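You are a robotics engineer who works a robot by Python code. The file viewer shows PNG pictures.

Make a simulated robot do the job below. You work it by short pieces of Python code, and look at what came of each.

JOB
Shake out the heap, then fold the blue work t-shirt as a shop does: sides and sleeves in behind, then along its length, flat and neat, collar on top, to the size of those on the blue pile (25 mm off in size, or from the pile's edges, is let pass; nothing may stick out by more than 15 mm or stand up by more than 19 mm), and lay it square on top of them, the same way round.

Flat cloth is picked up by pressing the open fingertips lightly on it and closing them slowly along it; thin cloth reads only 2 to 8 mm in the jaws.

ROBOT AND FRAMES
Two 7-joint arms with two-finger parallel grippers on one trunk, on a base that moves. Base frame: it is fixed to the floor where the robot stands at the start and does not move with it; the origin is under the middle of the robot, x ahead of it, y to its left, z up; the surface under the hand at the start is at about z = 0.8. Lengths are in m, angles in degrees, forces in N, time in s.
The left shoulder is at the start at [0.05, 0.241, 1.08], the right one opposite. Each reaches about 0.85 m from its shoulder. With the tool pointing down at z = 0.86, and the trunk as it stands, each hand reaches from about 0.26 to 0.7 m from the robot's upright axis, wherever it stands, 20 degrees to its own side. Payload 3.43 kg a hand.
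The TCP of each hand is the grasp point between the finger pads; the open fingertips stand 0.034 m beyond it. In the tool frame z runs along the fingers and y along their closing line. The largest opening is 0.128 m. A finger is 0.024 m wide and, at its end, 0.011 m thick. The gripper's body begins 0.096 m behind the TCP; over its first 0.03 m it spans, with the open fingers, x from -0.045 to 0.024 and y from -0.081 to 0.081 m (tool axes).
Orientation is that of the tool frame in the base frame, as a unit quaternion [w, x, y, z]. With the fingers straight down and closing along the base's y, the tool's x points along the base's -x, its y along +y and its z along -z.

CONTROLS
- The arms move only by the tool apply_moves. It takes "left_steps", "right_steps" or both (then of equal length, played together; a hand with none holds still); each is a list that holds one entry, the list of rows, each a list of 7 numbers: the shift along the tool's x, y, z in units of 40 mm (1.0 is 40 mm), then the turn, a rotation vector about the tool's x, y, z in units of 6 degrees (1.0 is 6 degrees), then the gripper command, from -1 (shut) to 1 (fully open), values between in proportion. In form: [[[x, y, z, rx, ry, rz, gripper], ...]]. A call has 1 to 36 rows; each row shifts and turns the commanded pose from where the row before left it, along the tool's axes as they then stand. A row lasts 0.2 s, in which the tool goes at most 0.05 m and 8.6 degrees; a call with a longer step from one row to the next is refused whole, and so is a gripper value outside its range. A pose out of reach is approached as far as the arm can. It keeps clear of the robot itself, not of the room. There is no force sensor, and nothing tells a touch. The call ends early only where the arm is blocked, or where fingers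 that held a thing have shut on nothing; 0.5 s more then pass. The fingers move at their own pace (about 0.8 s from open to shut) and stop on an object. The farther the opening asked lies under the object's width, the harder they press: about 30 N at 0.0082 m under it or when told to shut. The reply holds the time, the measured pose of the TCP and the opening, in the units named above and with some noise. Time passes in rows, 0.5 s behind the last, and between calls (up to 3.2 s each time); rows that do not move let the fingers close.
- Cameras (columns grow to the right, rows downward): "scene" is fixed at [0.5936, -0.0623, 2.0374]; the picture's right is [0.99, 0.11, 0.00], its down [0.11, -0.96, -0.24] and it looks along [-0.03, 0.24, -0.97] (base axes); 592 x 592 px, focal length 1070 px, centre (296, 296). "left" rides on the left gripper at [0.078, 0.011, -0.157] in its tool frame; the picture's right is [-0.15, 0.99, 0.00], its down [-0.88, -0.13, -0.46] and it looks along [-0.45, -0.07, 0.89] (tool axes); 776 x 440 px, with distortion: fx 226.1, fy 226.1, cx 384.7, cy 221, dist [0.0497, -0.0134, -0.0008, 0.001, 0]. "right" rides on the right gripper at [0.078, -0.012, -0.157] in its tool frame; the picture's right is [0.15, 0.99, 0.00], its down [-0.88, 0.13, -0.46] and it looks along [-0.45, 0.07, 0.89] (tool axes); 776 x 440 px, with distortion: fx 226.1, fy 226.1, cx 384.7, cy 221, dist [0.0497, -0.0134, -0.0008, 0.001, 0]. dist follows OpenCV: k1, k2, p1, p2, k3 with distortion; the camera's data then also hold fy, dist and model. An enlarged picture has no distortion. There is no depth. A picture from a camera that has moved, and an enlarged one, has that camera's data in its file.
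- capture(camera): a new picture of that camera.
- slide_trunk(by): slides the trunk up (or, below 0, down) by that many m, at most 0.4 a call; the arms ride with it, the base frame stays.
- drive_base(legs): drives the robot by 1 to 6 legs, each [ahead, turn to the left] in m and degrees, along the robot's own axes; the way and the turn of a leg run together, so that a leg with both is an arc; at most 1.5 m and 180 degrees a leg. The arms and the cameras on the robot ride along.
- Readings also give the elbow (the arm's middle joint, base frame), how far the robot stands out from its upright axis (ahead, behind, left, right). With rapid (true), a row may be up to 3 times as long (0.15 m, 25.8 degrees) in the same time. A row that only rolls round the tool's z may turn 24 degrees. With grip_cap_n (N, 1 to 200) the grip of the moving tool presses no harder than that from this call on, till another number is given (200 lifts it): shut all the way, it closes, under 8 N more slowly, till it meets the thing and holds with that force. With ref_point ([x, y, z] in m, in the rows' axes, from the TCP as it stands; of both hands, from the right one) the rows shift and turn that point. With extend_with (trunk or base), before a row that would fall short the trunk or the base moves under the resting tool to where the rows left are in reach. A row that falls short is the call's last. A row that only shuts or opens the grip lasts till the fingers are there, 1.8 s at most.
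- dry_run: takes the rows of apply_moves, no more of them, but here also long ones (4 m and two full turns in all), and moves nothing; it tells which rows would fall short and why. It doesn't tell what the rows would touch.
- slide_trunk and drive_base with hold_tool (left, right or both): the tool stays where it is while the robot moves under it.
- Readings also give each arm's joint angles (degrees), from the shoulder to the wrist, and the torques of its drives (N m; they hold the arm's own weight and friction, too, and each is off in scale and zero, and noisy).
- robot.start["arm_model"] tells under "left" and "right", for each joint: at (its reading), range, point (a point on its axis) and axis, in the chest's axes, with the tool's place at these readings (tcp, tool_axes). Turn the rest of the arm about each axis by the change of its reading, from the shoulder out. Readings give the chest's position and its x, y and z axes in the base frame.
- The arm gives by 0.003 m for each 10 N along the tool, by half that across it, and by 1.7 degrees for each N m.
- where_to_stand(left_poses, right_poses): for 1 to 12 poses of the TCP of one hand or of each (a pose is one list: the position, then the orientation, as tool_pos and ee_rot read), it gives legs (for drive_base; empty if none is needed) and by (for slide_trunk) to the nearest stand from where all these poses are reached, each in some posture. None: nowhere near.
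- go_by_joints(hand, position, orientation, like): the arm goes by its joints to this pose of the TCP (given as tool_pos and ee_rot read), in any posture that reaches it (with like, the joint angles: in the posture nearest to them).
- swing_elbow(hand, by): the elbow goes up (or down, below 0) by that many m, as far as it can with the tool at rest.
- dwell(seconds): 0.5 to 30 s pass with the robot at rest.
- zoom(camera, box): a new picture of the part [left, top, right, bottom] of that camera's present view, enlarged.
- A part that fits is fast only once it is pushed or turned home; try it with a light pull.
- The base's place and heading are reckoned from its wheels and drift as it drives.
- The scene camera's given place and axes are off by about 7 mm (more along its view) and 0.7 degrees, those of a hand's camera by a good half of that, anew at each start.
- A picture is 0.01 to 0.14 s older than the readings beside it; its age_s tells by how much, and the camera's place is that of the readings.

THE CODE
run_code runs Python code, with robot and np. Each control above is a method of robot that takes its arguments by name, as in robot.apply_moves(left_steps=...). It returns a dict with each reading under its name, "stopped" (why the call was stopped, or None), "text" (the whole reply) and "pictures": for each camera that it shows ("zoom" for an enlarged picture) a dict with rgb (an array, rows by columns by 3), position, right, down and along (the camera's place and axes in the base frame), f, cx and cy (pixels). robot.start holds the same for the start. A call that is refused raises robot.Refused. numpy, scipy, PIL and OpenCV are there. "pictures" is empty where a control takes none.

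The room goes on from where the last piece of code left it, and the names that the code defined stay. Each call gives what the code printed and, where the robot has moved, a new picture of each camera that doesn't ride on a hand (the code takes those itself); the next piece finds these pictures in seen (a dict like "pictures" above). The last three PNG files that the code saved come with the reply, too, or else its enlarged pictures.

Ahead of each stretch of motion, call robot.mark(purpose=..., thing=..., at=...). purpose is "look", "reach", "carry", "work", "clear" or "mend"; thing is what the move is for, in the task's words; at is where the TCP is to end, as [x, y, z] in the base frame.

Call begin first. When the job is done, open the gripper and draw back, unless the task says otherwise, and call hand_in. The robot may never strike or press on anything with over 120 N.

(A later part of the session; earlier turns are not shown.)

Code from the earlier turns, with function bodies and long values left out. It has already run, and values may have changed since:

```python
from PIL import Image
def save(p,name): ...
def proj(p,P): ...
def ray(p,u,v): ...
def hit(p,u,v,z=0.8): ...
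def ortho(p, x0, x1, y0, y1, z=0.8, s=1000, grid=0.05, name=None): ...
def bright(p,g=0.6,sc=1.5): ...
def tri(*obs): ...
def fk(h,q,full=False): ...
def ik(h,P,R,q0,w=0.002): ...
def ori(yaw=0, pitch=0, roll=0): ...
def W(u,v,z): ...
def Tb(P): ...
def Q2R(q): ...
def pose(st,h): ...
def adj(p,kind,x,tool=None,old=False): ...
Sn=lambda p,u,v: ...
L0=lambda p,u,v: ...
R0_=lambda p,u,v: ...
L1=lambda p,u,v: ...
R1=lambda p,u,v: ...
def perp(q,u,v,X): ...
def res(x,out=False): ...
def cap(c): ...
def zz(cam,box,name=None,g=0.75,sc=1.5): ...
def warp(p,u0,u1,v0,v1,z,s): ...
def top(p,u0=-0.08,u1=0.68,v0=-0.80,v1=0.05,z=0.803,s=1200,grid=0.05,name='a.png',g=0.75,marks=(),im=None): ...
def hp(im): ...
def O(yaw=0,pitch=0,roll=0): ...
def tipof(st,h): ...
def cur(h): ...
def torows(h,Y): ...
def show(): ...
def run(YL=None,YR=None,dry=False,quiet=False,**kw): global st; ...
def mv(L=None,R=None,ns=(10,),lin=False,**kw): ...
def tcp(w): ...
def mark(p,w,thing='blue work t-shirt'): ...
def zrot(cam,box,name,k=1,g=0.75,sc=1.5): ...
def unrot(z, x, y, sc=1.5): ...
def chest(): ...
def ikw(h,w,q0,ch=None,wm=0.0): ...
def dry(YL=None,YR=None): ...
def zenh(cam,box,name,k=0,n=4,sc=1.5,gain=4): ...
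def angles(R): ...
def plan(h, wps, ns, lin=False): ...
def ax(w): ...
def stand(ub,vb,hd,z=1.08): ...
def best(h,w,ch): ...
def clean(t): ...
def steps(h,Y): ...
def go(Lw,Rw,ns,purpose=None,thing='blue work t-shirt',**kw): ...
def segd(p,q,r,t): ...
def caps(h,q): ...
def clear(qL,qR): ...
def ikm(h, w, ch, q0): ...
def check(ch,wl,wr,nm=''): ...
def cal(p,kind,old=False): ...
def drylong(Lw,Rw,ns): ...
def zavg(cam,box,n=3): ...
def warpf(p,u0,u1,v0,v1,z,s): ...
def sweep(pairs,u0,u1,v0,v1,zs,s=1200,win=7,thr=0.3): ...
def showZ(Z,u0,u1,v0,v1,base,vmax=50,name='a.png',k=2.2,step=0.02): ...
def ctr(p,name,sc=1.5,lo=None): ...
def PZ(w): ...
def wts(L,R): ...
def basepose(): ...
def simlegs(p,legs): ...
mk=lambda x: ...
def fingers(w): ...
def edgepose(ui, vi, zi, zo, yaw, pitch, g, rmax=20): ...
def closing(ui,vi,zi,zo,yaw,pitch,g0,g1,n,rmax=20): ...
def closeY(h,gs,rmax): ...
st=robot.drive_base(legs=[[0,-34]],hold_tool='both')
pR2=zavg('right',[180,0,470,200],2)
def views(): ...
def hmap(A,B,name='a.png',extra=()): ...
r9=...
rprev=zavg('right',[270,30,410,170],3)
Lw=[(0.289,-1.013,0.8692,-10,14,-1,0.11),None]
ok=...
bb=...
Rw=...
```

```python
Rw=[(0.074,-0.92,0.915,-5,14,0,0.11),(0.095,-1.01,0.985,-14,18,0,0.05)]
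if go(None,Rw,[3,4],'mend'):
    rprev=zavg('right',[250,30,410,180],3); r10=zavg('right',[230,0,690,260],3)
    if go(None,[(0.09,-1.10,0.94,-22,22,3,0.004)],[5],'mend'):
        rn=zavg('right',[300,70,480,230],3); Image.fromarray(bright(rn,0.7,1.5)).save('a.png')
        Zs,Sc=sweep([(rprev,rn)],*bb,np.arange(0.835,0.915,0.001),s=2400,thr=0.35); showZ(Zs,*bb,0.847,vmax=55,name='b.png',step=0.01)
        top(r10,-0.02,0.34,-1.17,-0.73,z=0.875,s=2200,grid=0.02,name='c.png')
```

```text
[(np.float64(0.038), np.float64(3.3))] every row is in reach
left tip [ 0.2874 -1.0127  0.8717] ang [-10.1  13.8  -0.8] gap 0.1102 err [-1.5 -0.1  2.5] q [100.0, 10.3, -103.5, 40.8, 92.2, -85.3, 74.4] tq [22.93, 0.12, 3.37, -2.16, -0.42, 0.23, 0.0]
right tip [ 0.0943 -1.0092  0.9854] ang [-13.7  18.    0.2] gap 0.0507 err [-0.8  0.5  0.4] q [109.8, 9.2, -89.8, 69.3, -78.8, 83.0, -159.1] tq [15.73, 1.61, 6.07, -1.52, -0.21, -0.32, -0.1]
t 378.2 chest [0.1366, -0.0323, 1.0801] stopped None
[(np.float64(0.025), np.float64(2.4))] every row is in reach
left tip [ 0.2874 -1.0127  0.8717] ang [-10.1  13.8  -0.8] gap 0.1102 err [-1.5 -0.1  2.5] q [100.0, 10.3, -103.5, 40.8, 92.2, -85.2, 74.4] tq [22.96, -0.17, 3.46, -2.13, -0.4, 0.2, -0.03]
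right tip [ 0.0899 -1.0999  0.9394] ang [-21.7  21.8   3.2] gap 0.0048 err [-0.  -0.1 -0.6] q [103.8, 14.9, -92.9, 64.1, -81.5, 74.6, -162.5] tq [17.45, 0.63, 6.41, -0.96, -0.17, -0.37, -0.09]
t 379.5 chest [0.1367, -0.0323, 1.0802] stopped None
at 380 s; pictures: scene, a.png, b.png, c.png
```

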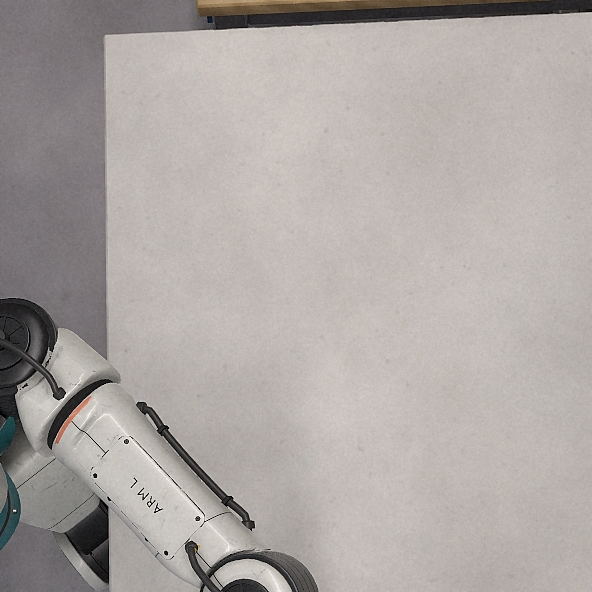

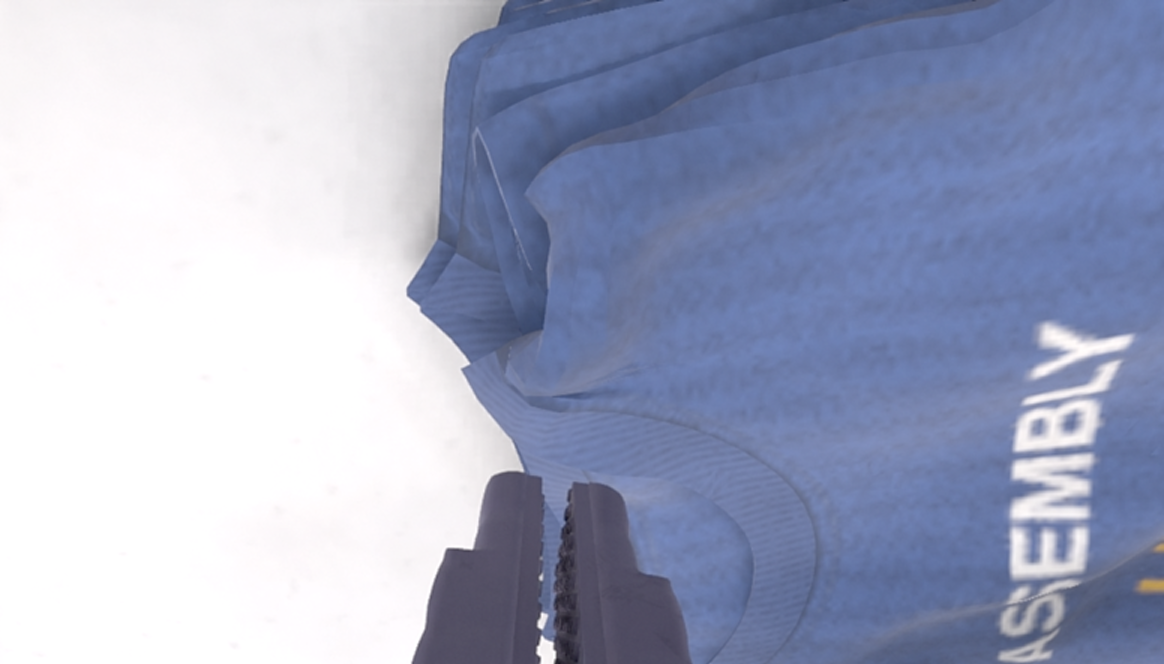

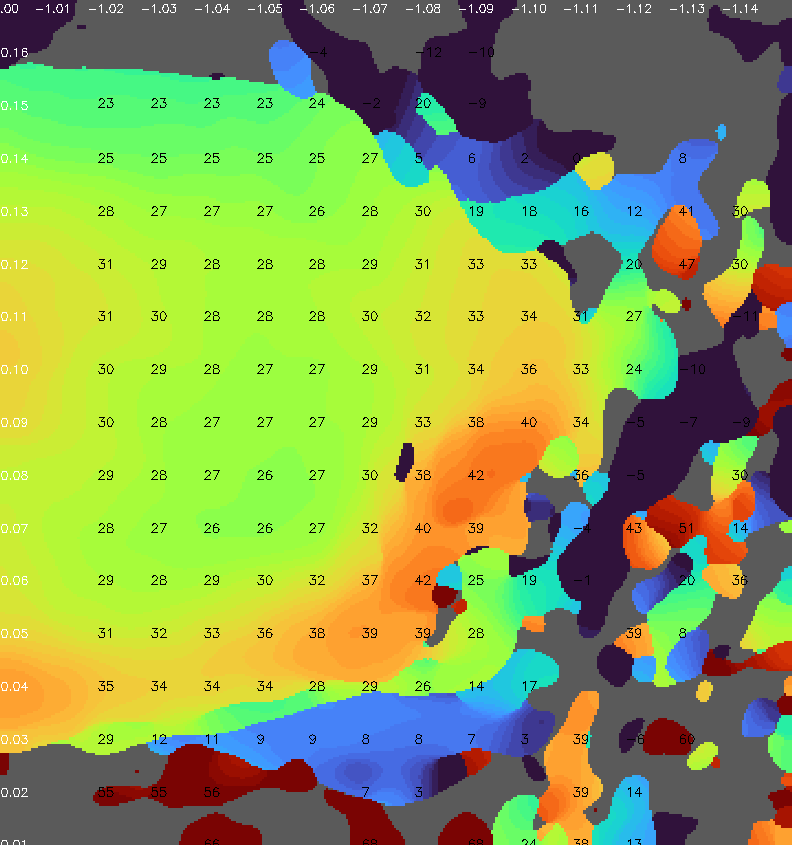

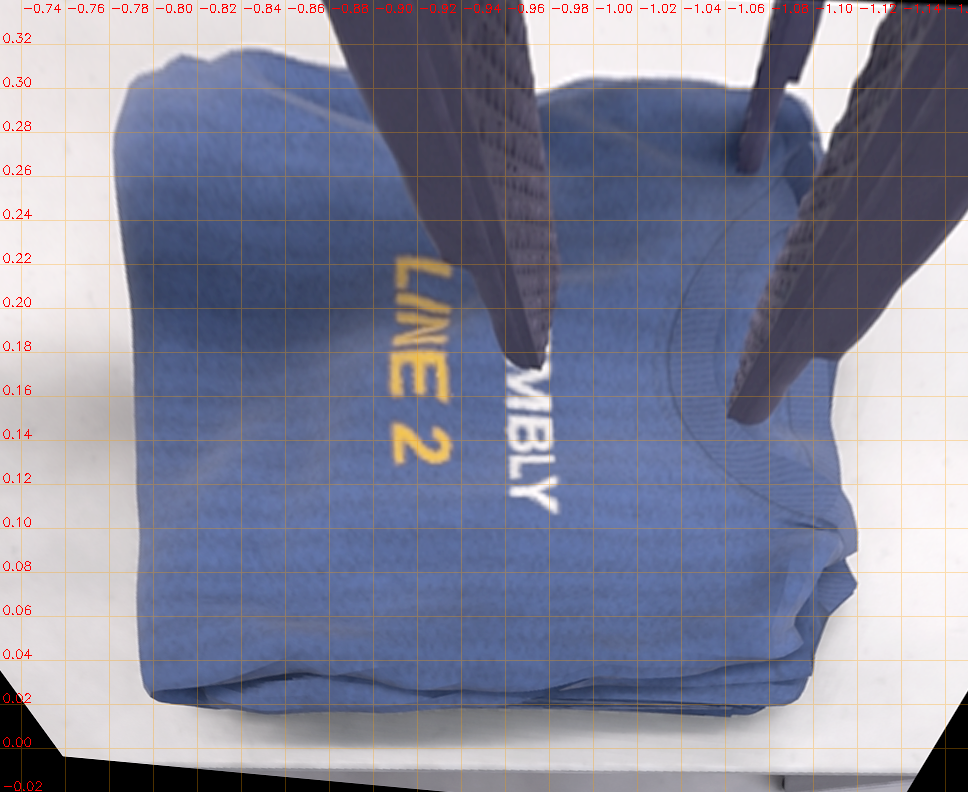

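```python
Rw=[(0.076,-1.082,0.905,-19,17,0,0.004),(0.075,-1.083,0.8655,-19,16,0,0.004),None,(0.075,-1.082,0.91,-19,16,0,0.004),(0.10,-0.985,1.02,-13,18,0,0.11)]
Lw=[None,None,None,(0.288,-1.011,0.915,-10,14,-1,0.11),(0.30,-0.965,1.02,-12,14,-3,0.11)]
if go(Lw,Rw,[3,4,4,3,6],'work'):
    V12=views(); r12=zavg('right',[200,0,660,260],3); l12=zavg('left',[190,0,620,240],3)
    if go([(0.255,-0.865,1.0,-7,12,0,0.11)],[(0.06,-0.875,1.0,-3,17,0,0.11)],[5],'reach'):
        V13=views(); Z7=hmap(V12,V13); Image.fromarray(bright(r12,0.75,1.5)).save('b.png')
        ims=[top(p,-0.02,0.34,-1.17,-0.73,z=0.872,s=1600,grid=0.02,name=None) for p in (l12,r12)]
        Image.fromarray(np.hstack(ims)).save('c.png')
```

```text
[(np.float64(0.026), np.float64(0.7)), (np.float64(0.034), np.float64(3.1))] every row is in reach
left tip [ 0.2994 -0.9655  1.0217] ang [-12.1  13.9  -3. ] gap 0.1102 err [-0.4 -0.6  1.8] q [114.4, 18.1, -99.0, 47.0, 95.5, -97.5, 69.9] tq [22.57, -1.38, 4.34, -2.11, -0.18, 0.13, 0.02]
right tip [ 0.0993 -0.9837  1.0199] ang [-12.7  18.   -0. ] gap 0.1098 err [-0.9  1.1 -0.1] q [114.1, 6.3, -89.0, 67.6, -75.7, 85.5, -158.5] tq [14.66, 1.72, 6.34, -2.47, -0.22, -0.22, -0.1]
t 384.1 chest [0.137, -0.0323, 1.0792] stopped None
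[(np.float64(0.027), np.float64(1.5)), (np.float64(0.029), np.float64(2.5))] every row is in reach
left tip [ 0.255  -0.8654  1.0013] ang [-7.1 12.1 -0. ] gap 0.1102 err [-0.  -0.4  1.2] q [118.4, 36.1, -99.1, 82.5, 99.3, -101.4, 91.6] tq [18.63, -2.21, 6.32, -2.37, -0.07, -0.11, -0.01]
right tip [ 0.0595 -0.8743  1.0002] ang [-2.8 17.  -0.2] gap 0.1098 err [-0.7  0.7  0.2] q [114.8, 9.0, -85.8, 90.5, -74.5, 83.0, -147.7] tq [13.46, 2.08, 6.84, -2.41, -0.32, -0.24, -0.18]
t 385.6 chest [0.137, -0.0324, 1.0804] stopped None
at 386 s; pictures: scene, a.png, b.png, c.png
```

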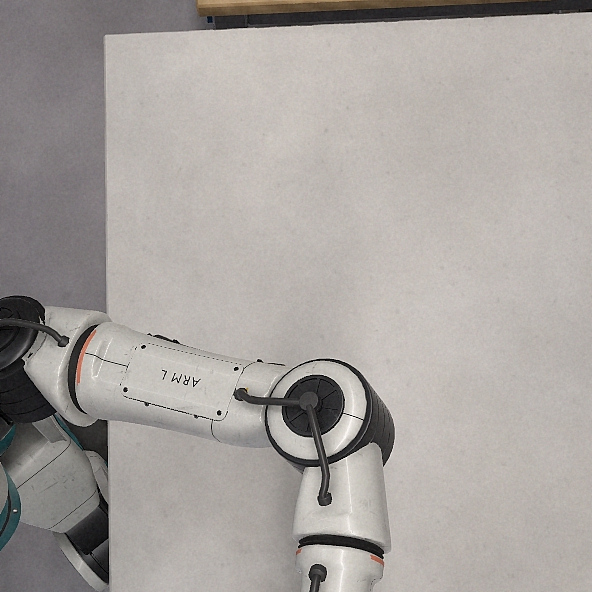

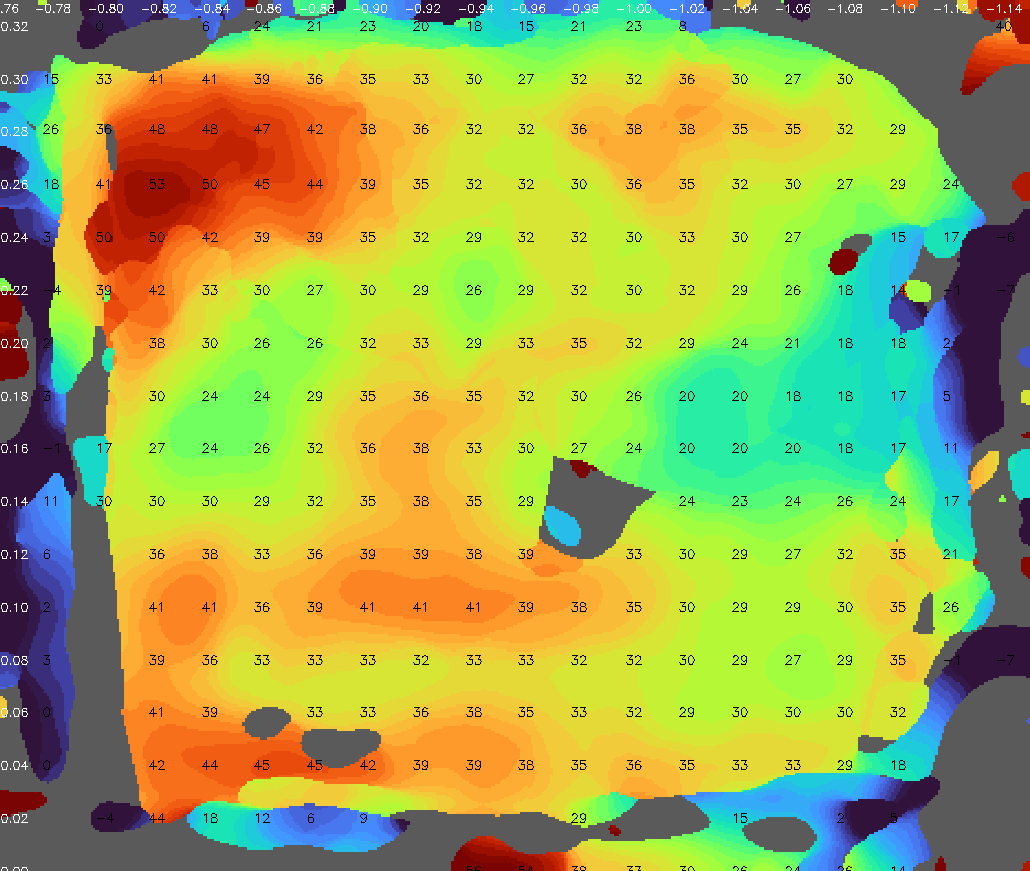

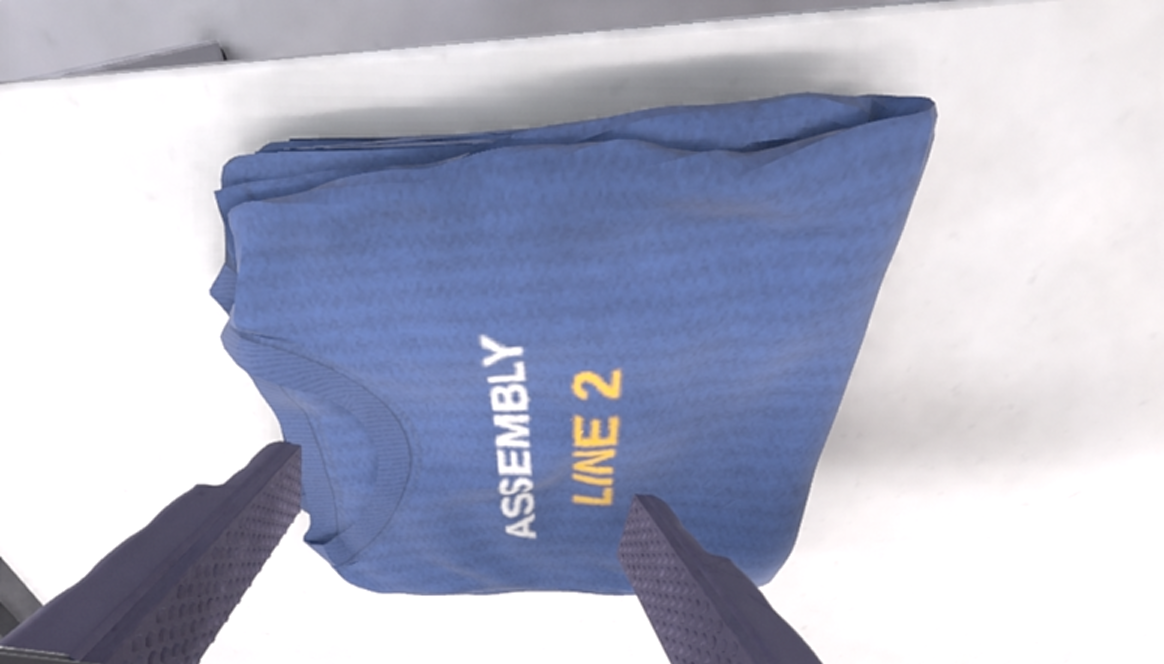

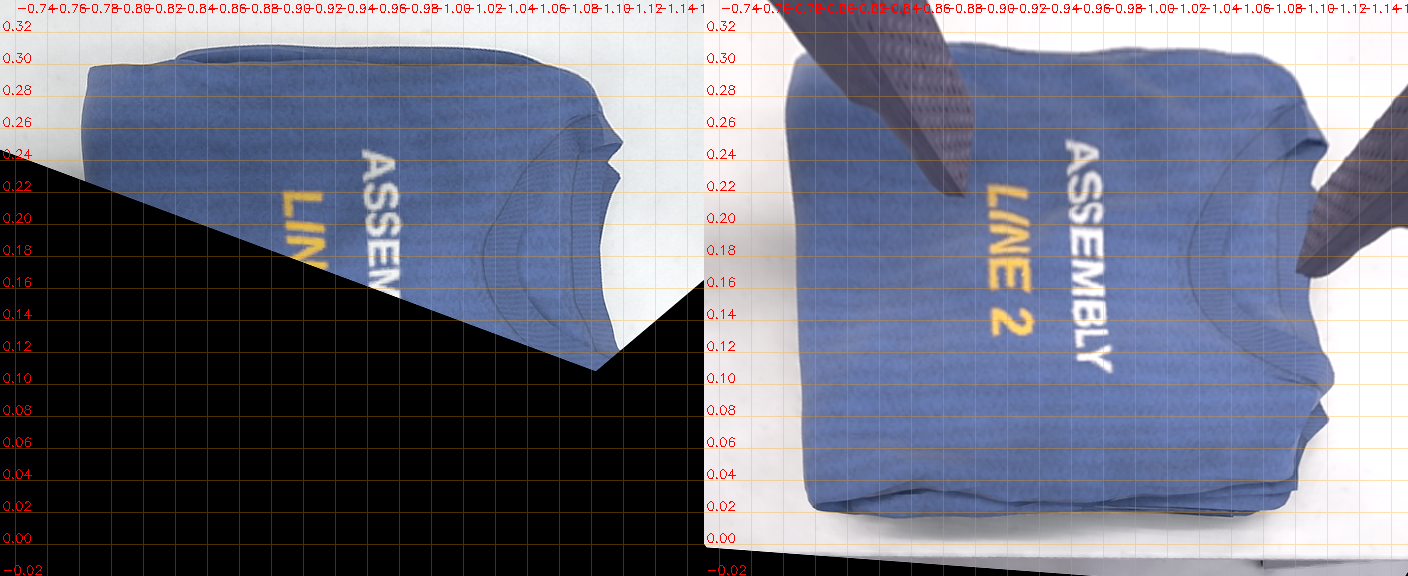

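```python
lq=zavg('left',[380,0,520,200],3); rq=zavg('right',[390,50,560,260],3); print(Tb(lq['position']),Tb(rq['position']),Tb(l12['position']),Tb(r12['position']))
ims=[top(p,0.0,0.33,-0.83,-0.745,z=0.868,s=3000,grid=0.01,name=None) for p in (lq,rq)]+[top(p,0.0,0.33,-1.15,-1.06,z=0.868,s=3000,grid=0.01,name=None) for p in (l12,r12)]+[top(pR2,0.0,0.33,-1.15,-1.06,z=0.842,s=3000,grid=0.01,name=None)]
Image.fromarray(np.hstack(ims)).save('a.png')
```

```text
[ 0.14449438 -0.83924038  1.16962108] [-0.06611031 -0.87784549  1.15761254] [ 0.18833821 -0.92039362  1.1857787 ] [-0.02776674 -0.96558359  1.17508929]
at 386 s; pictures: a.png
```

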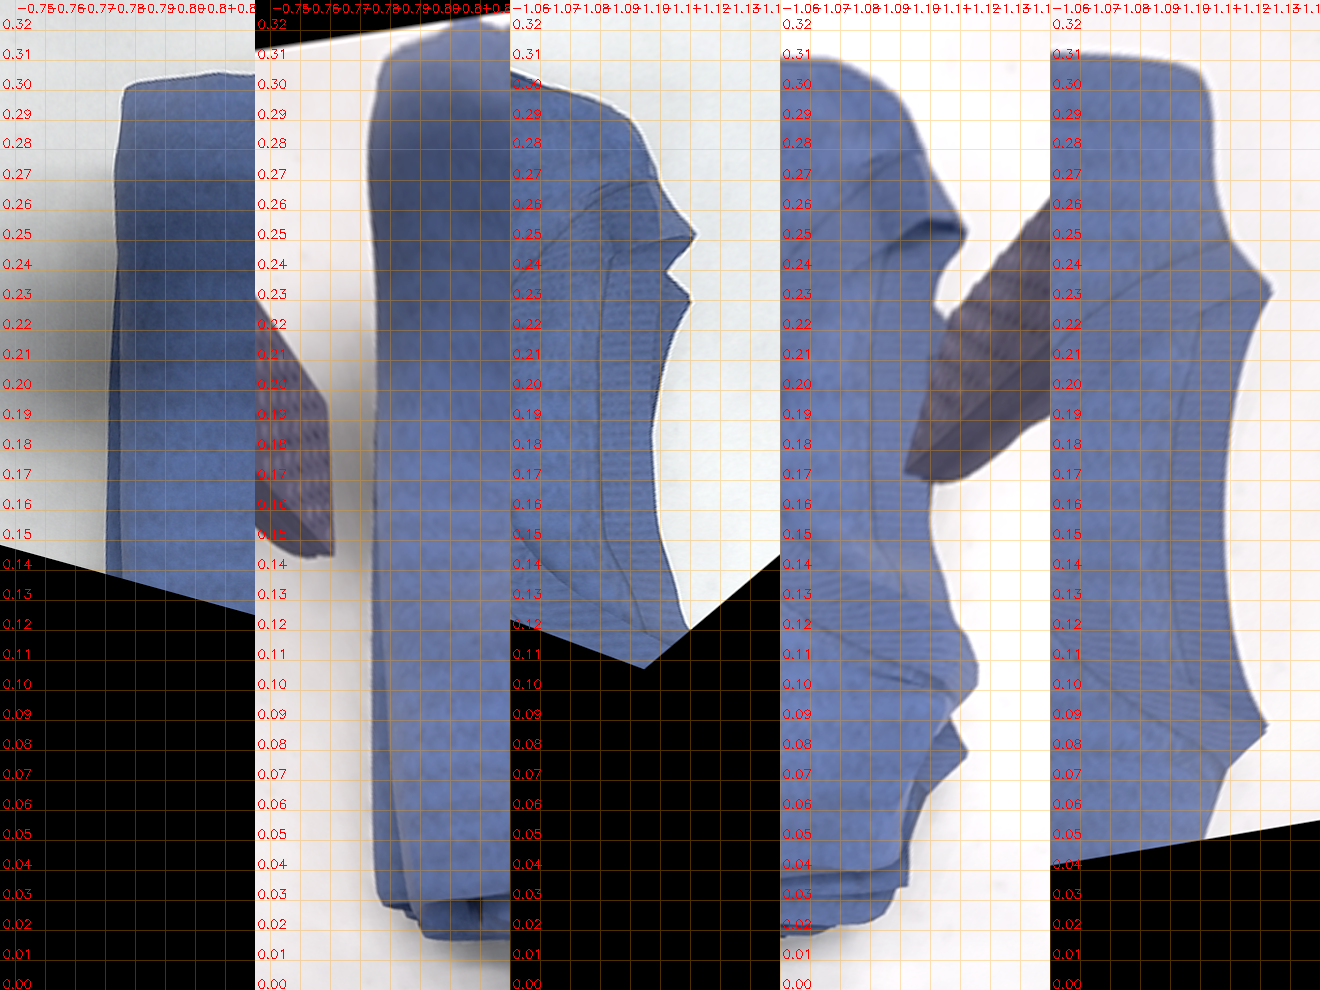

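```python
Lw=[(0.265,-0.842,0.965,-5,9,0,0.04),(0.268,-0.8375,0.925,-3,6,0,0.04)]
Rw=[(0.09,-0.82,0.965,0,16,0,0.004),(0.10,-0.806,0.925,2,15,0,0.004)]
if go(Lw,Rw,[4,4],'work') and abs(st['left_finger_gap']-0.04)<0.003 and st['right_finger_gap']<0.007:
    Lw=[(0.268,-0.8375,0.8635,-3,6,0,0.04),None,(0.267,-0.837,0.912,-3,6,0,0.04),(0.230,-0.829,0.912,-2,6,0,0.04),(0.229,-0.828,0.8635,-2,6,0,0.04),None,(0.230,-0.829,0.915,-2,7,0,0.04),(0.25,-0.86,1.0,-6,11,0,0.11)]
    Rw=[(0.10,-0.806,0.8665,2,15,0,0.004),None,(0.099,-0.806,0.912,2,15,0,0.004),(0.059,-0.81,0.912,1,14,0,0.004),(0.058,-0.81,0.8665,1,14,0,0.004),None,(0.058,-0.811,0.915,1,14,0,0.004),(0.05,-0.86,1.0,-2,16,0,0.11)]
    if go(Lw,Rw,[5,4,3,3,5,4,3,5],'work'):
        V14=views()
        if go([(0.315,-0.94,0.99,-8,10,-3,0.11)],[(0.02,-0.92,0.98,-5,10,0,0.11)],[5],'reach'):
            V15=views(); Z8=hmap(V14,V15); l15=zavg('left',[150,0,620,250],3); r15=zavg('right',[150,20,620,280],3)
            ims=[top(p,-0.02,0.34,-1.17,-0.73,z=0.866,s=1600,grid=0.01,name=None) for p in (l15,r15)]
            Image.fromarray(np.hstack(ims)).save('c.png')
```

```text
[(np.float64(0.014), np.float64(1.2)), (np.float64(0.024), np.float64(1.0))] every row is in reach
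left tip [ 0.267  -0.8372  0.9266] ang [-3.3  6.   0. ] gap 0.0398 err [-1.   0.2  1.6] q [112.4, 44.1, -101.8, 88.0, 99.8, -94.9, 93.6] tq [19.47, -1.8, 6.67, -1.76, -0.06, -0.07, 0.04]
right tip [ 0.0994 -0.8051  0.9249] ang [ 2.1 15.2  0.2] gap 0.0031 err [-0.8  0.7 -0.1] q [109.8, -3.6, -90.8, 86.9, -78.6, 76.5, -145.3] tq [13.28, 2.05, 6.87, -2.05, -0.18, -0.16, -0.06]
t 387.7 chest [0.1369, -0.0324, 1.0794] stopped None
[(np.float64(0.024), np.float64(1.6)), (np.float64(0.026), np.float64(1.1))] every row is in reach
left tip [ 0.2498 -0.8601  1.002 ] ang [-6.1 11.   0. ] gap 0.1098 err [-0.2 -0.1  2. ] q [118.6, 36.6, -98.7, 83.1, 100.5, -102.0, 93.1] tq [19.66, -1.8, 6.59, -1.97, -0.21, 0.07, 0.08]
right tip [ 0.0489 -0.8599  0.9999] ang [-1.7 16.   0.2] gap 0.1102 err [-1.1 -0.2 -0.1] q [116.0, 9.0, -86.0, 92.4, -72.4, 83.0, -146.9] tq [13.24, 2.62, 6.86, -3.04, -0.09, -0.14, -0.19]
t 394.5 chest [0.137, -0.0324, 1.0796] stopped None
[(np.float64(0.025), np.float64(0.9)), (np.float64(0.017), np.float64(1.7))] every row is in reach
left tip [ 0.3137 -0.9406  0.9914] ang [-7.9  9.9 -2.9] gap 0.1098 err [-1.2 -0.9  1.4] q [112.1, 23.4, -99.1, 50.8, 97.0, -97.1, 72.9] tq [23.35, -1.02, 4.82, -1.51, -0.18, 0.21, 0.08]
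right tip [ 0.0194 -0.92    0.98  ] ang [-4.7 10.3  0.3] gap 0.1102 err [-0.8 -0.3 -0.1] q [113.4, 14.2, -88.4, 89.8, -71.7, 87.8, -152.7] tq [13.83, 0.83, 6.45, -2.34, -0.15, -0.04, -0.16]
t 396.0 chest [0.1368, -0.0324, 1.0789] stopped None
at 396 s; pictures: scene, a.png, c.png
```

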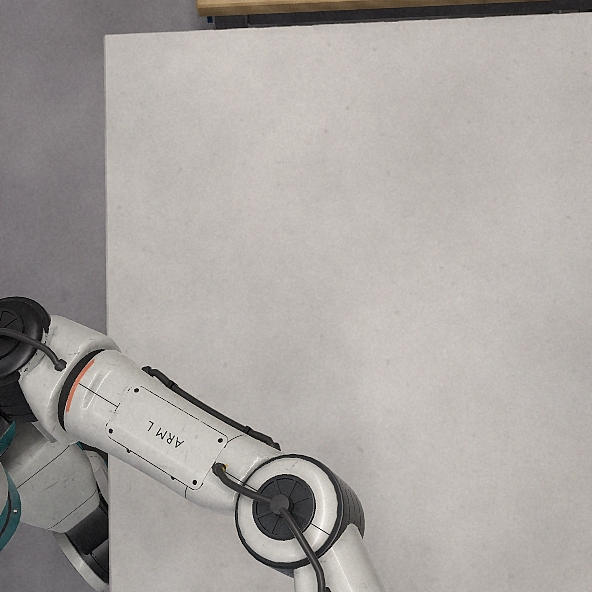

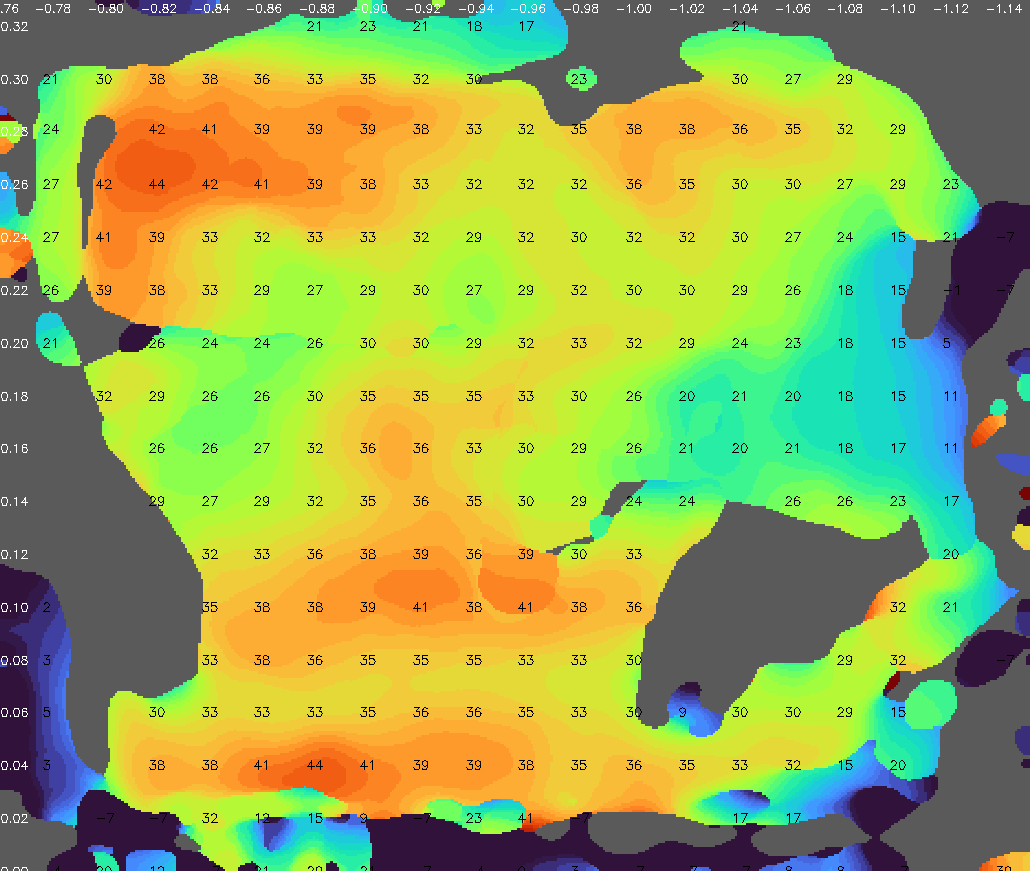

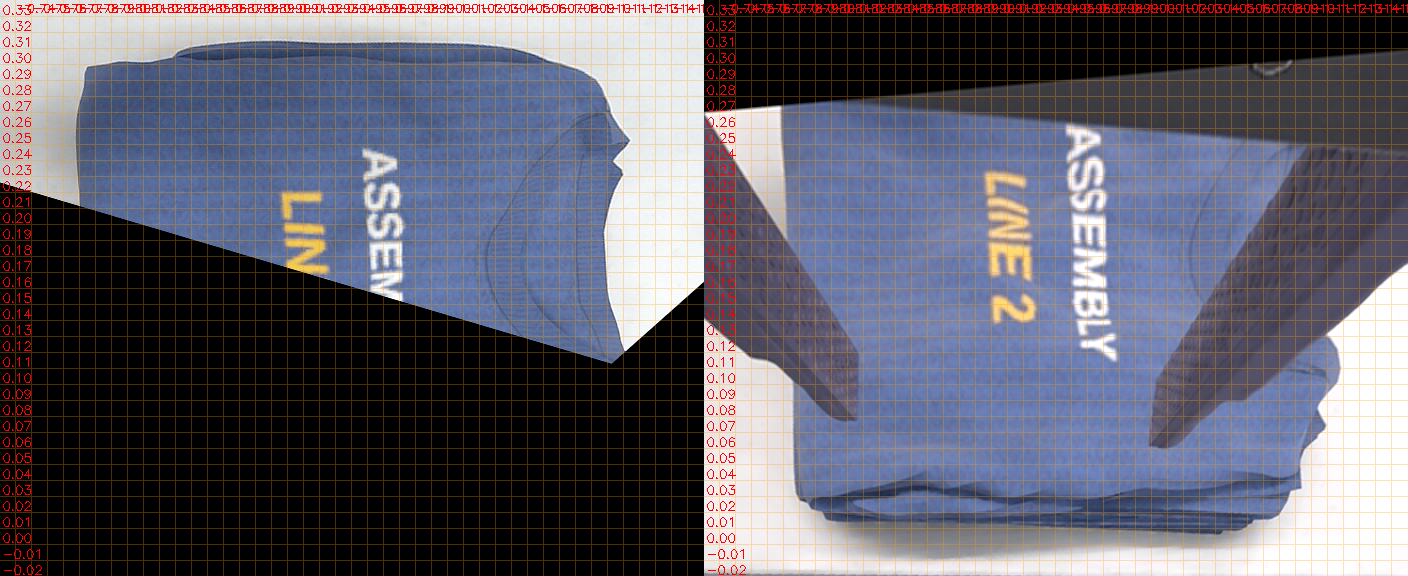

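```python
show()
from PIL import Image
pl=robot.capture(camera='left')['pictures']['left']; pr=robot.capture(camera='right')['pictures']['right']
Image.fromarray(np.vstack([pl['rgb'],pr['rgb']]).astype(np.uint8)).resize((1164,1320)).save('now.png')
```

```text
left tip [ 0.3137 -0.9406  0.9914] ang [-7.9  9.9 -2.9] gap 0.1098 err [-1.2 -0.9  1.4] q [112.1, 23.4, -99.1, 50.8, 97.0, -97.1, 72.9] tq [23.35, -1.02, 4.82, -1.51, -0.18, 0.21, 0.08]
right tip [ 0.0194 -0.92    0.98  ] ang [-4.7 10.3  0.3] gap 0.1102 err [-0.8 -0.3 -0.1] q [113.4, 14.2, -88.4, 89.8, -71.7, 87.8, -152.7] tq [13.83, 0.83, 6.45, -2.34, -0.15, -0.04, -0.16]
t 396.0 chest [0.1368, -0.0324, 1.0789] stopped None
at 396 s; pictures: now.png
```

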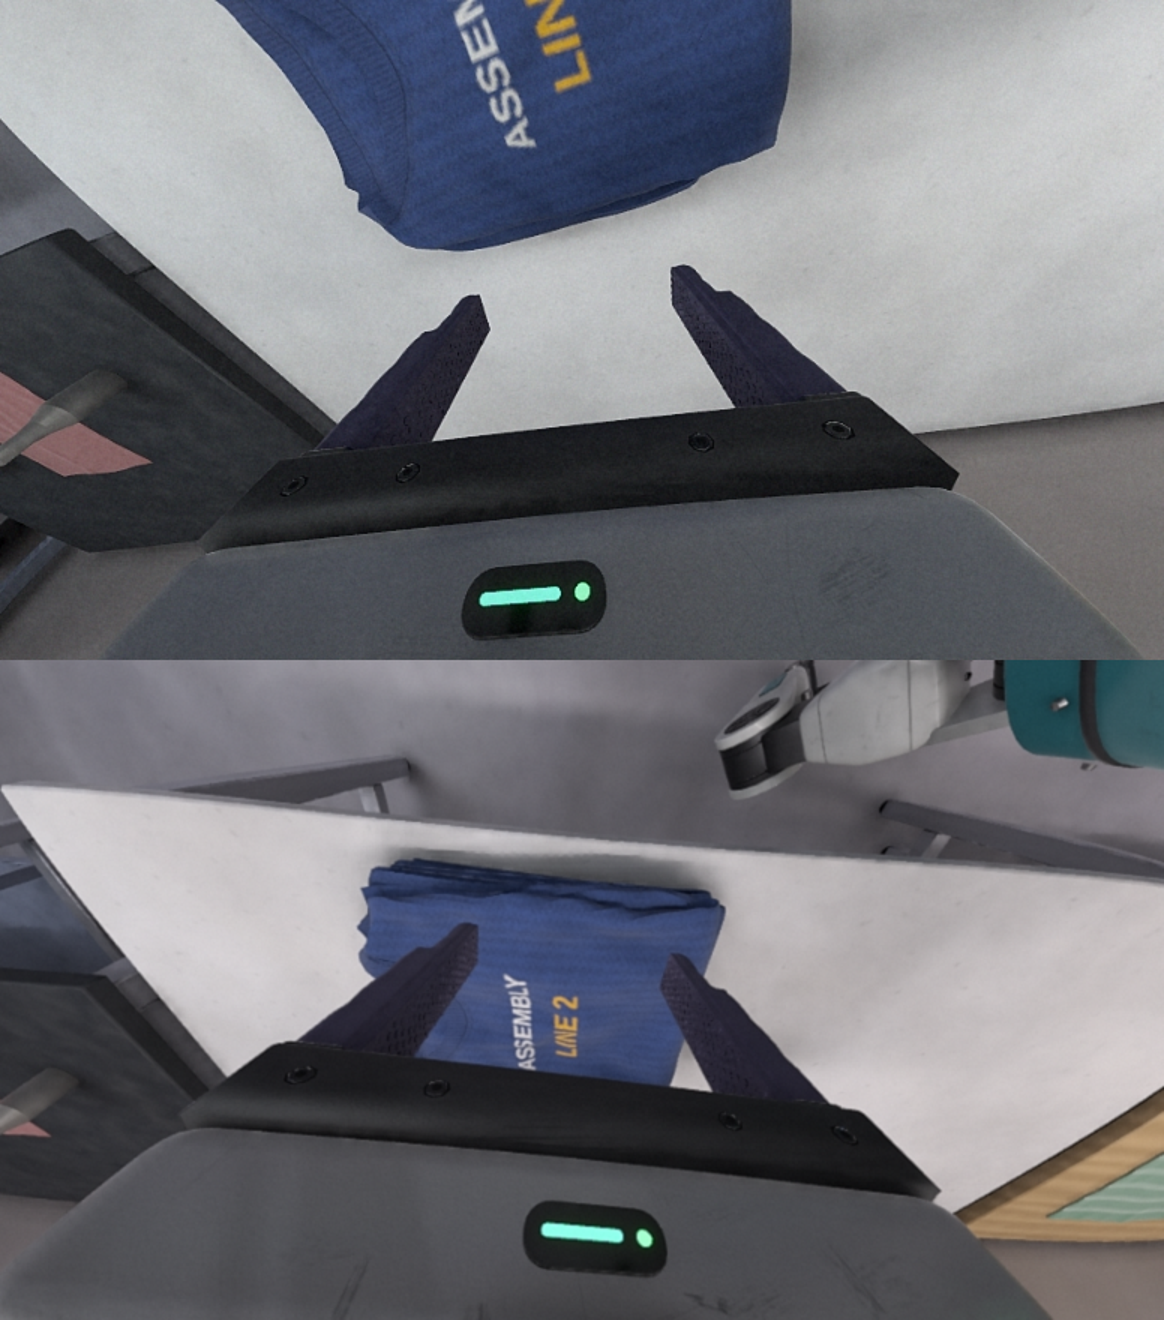

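```python
A=views()
def sv(z,name,g=0.6):
    im=(np.clip(z['rgb']/255*1.5,0,1)**g*255).astype(np.uint8); Image.fromarray(im).save(name)
zl=zavg('left',[200,0,560,200],4); zr=zavg('right',[220,110,500,290],4)
sv(zl,'zl.png'); sv(zr,'zr.png')
i1=top(zl,-0.03,0.36,-1.18,-0.73,z=0.868,s=1600,grid=0.025,name=None)
i2=top(zr,-0.03,0.36,-1.18,-0.73,z=0.872,s=1600,grid=0.025,name=None)
Image.fromarray(np.hstack([i1,i2])).save('a.png')
```

```text
at 396 s; pictures: zl.png, zr.png, a.png
```

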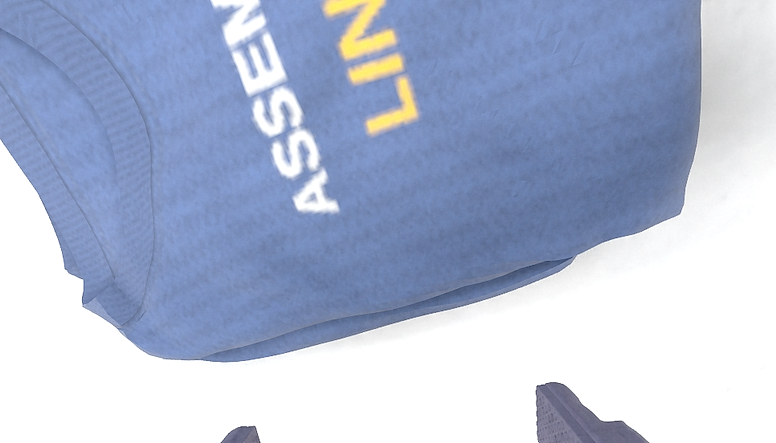

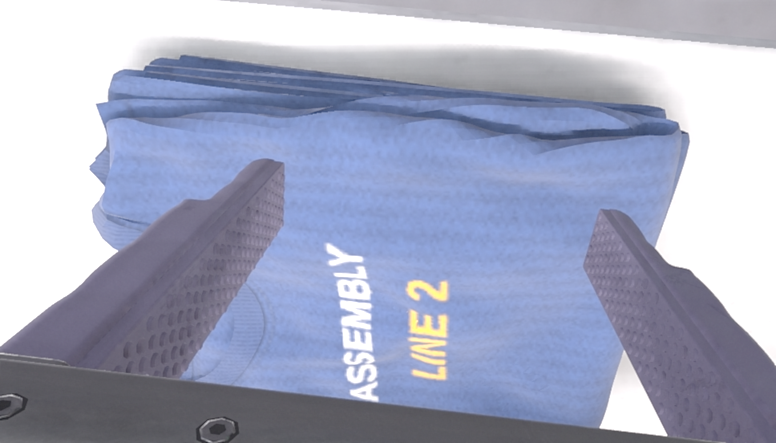

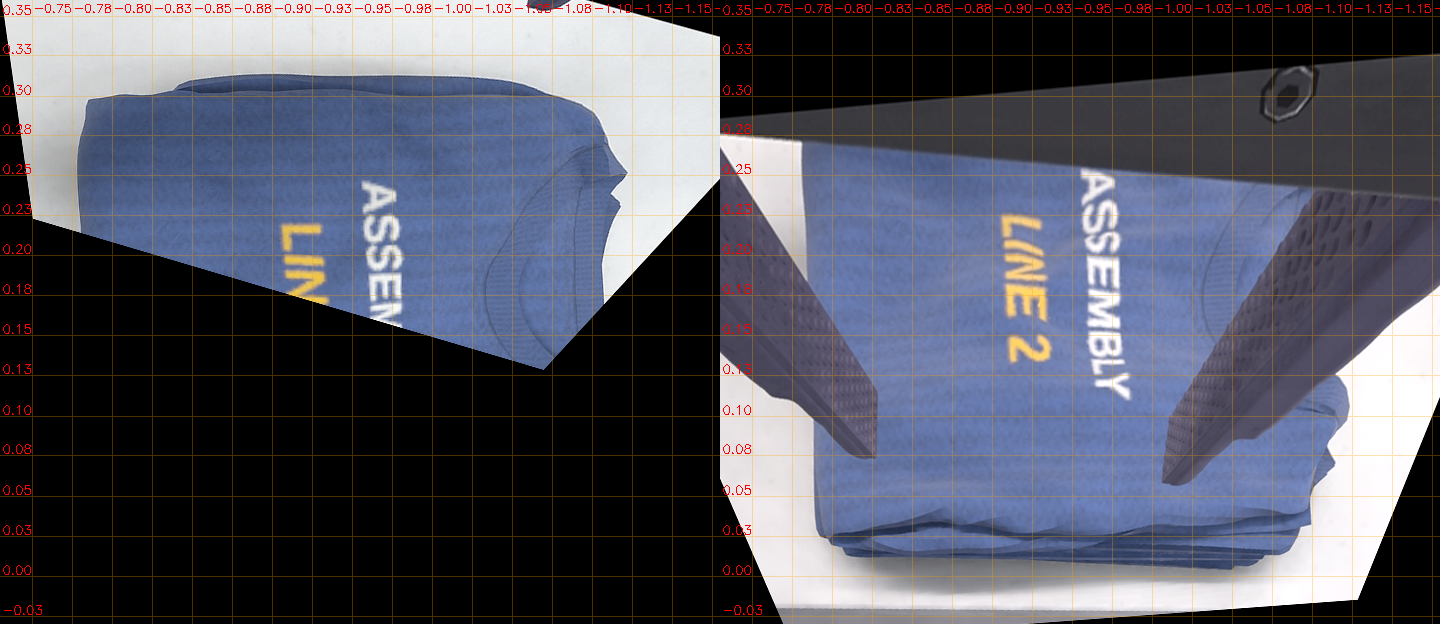

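```python
print('camL',np.round(Tb(np.array(zl['position'])),3),'camR',np.round(Tb(np.array(zr['position'])),3))
ok=go([(0.275,-0.88,1.07,-8,10,-3,0.11)],[(-0.01,-0.97,1.07,-5,10,0,0.11)],[6],'clear')
show()
if ok:
    B=views()
    Z=hmap(A,B,name='h.png')
    z2=zavg('left',[200,0,580,260],4); sv(z2,'zl.png',g=0.8)
    z3=zavg('right',[250,110,530,300],4); sv(z3,'zr.png',g=0.8)
    h=(Z[np.isfinite(Z)]-0.847)*1000; h=h[h>15]
    print('n',h.size,np.round(np.percentile(h,[5,50,90,99,99.8]),1))
```

```text
camL [ 0.211 -0.905  1.163] camR [-0.087 -0.923  1.151]
[(np.float64(0.022), np.float64(0.0)), (np.float64(0.022), np.float64(0.0))] every row is in reach
left tip [ 0.275  -0.8805  1.0719] ang [-7.8 10.1 -3. ] gap 0.1098 err [ 0.  -0.5  1.9] q [122.2, 31.2, -96.2, 66.0, 101.3, -106.4, 80.9] tq [19.72, -2.18, 5.62, -1.98, -0.03, 0.01, 0.08]
right tip [-0.0105 -0.9696  1.0701] ang [-4.7 10.3  0.3] gap 0.1102 err [-0.7  0.1  0. ] q [120.2, 18.0, -84.9, 79.3, -66.0, 98.4, -163.5] tq [13.26, 0.79, 5.51, -2.18, -0.16, -0.16, -0.09]
t 397.6 chest [0.137, -0.0324, 1.0794] stopped None
left tip [ 0.275  -0.8805  1.0719] ang [-7.8 10.1 -3. ] gap 0.1098 err [ 0.  -0.5  1.9] q [122.2, 31.2, -96.2, 66.0, 101.3, -106.4, 80.9] tq [19.72, -2.18, 5.62, -1.98, -0.03, 0.01, 0.08]
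right tip [-0.0105 -0.9696  1.0701] ang [-4.7 10.3  0.3] gap 0.1102 err [-0.7  0.1  0. ] q [120.2, 18.0, -84.9, 79.3, -66.0, 98.4, -163.5] tq [13.26, 0.79, 5.51, -2.18, -0.16, -0.16, -0.09]
t 397.6 chest [0.137, -0.0324, 1.0794] stopped None
n 124543 [18.5 29.  38.  48.5 63.5]
at 398 s; pictures: scene, h.png, zl.png, zr.png
```

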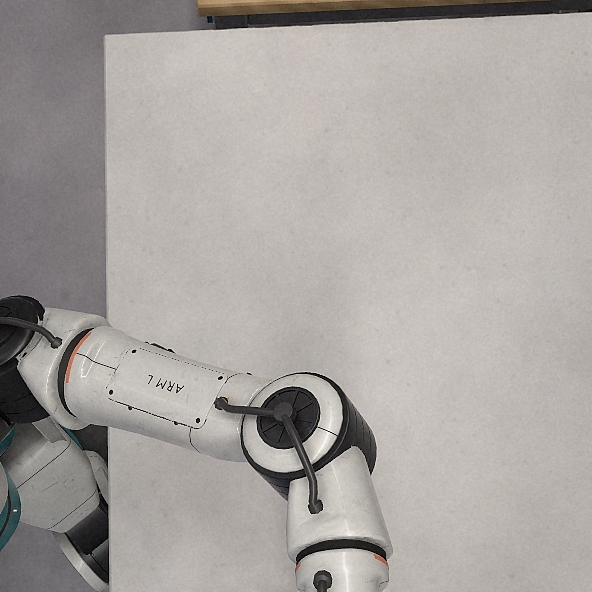

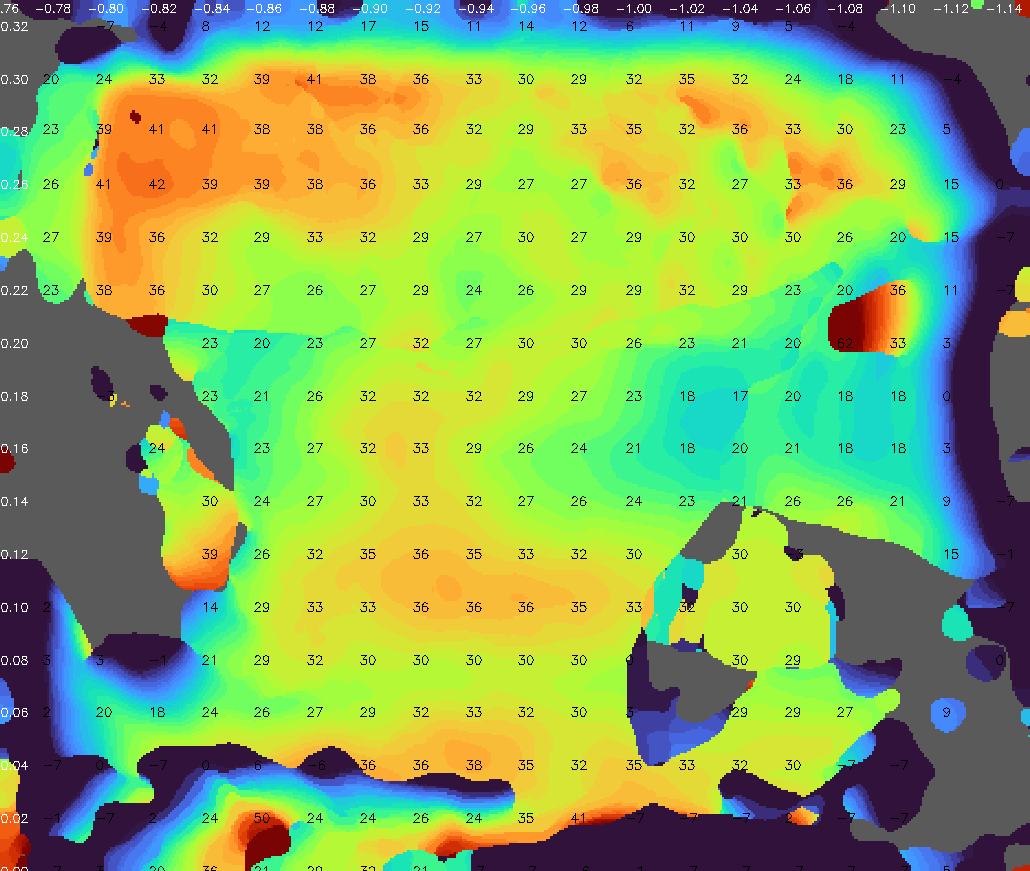

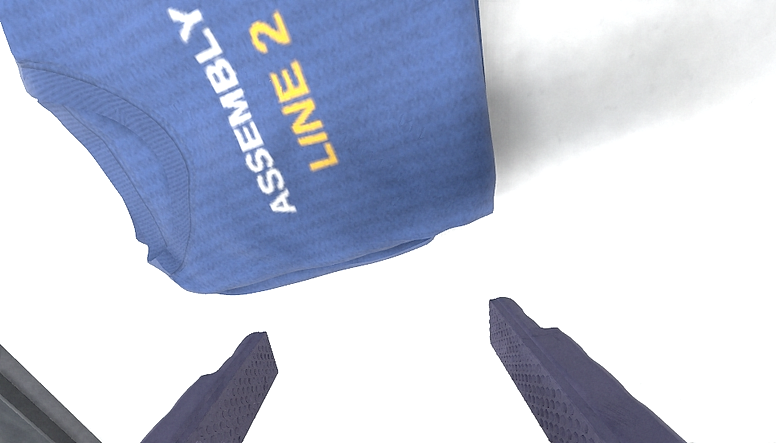

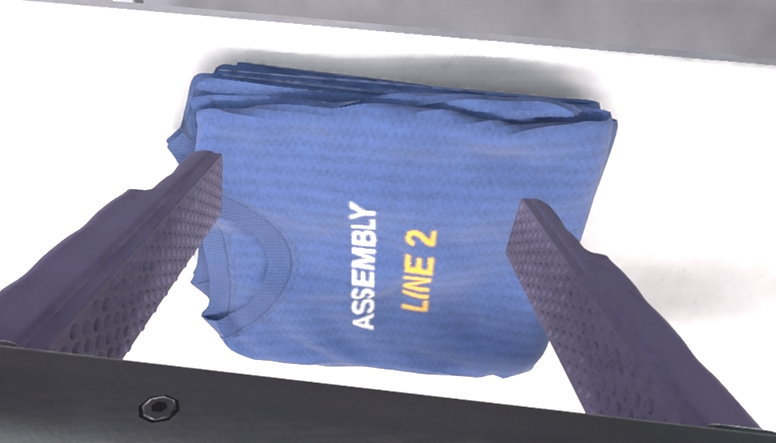

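```python
z4=zavg('left',[270,90,450,200],6); sv(z4,'z4.png',g=0.8)
print('camL',np.round(Tb(np.array(z4['position'])),3))
rows=[]
for zq in (0.855,0.865,0.878):
    a=top(zl,0.27,0.335,-1.14,-0.76,z=zq,s=3000,grid=0.01,name=None); b=top(z4,0.27,0.335,-1.14,-0.76,z=zq,s=3000,grid=0.01,name=None)
    rows+= [a,b]
Image.fromarray(np.vstack(rows)).save('a.png')
```

```text
camL [ 0.172 -0.845  1.243]
at 398 s; pictures: z4.png, a.png
```

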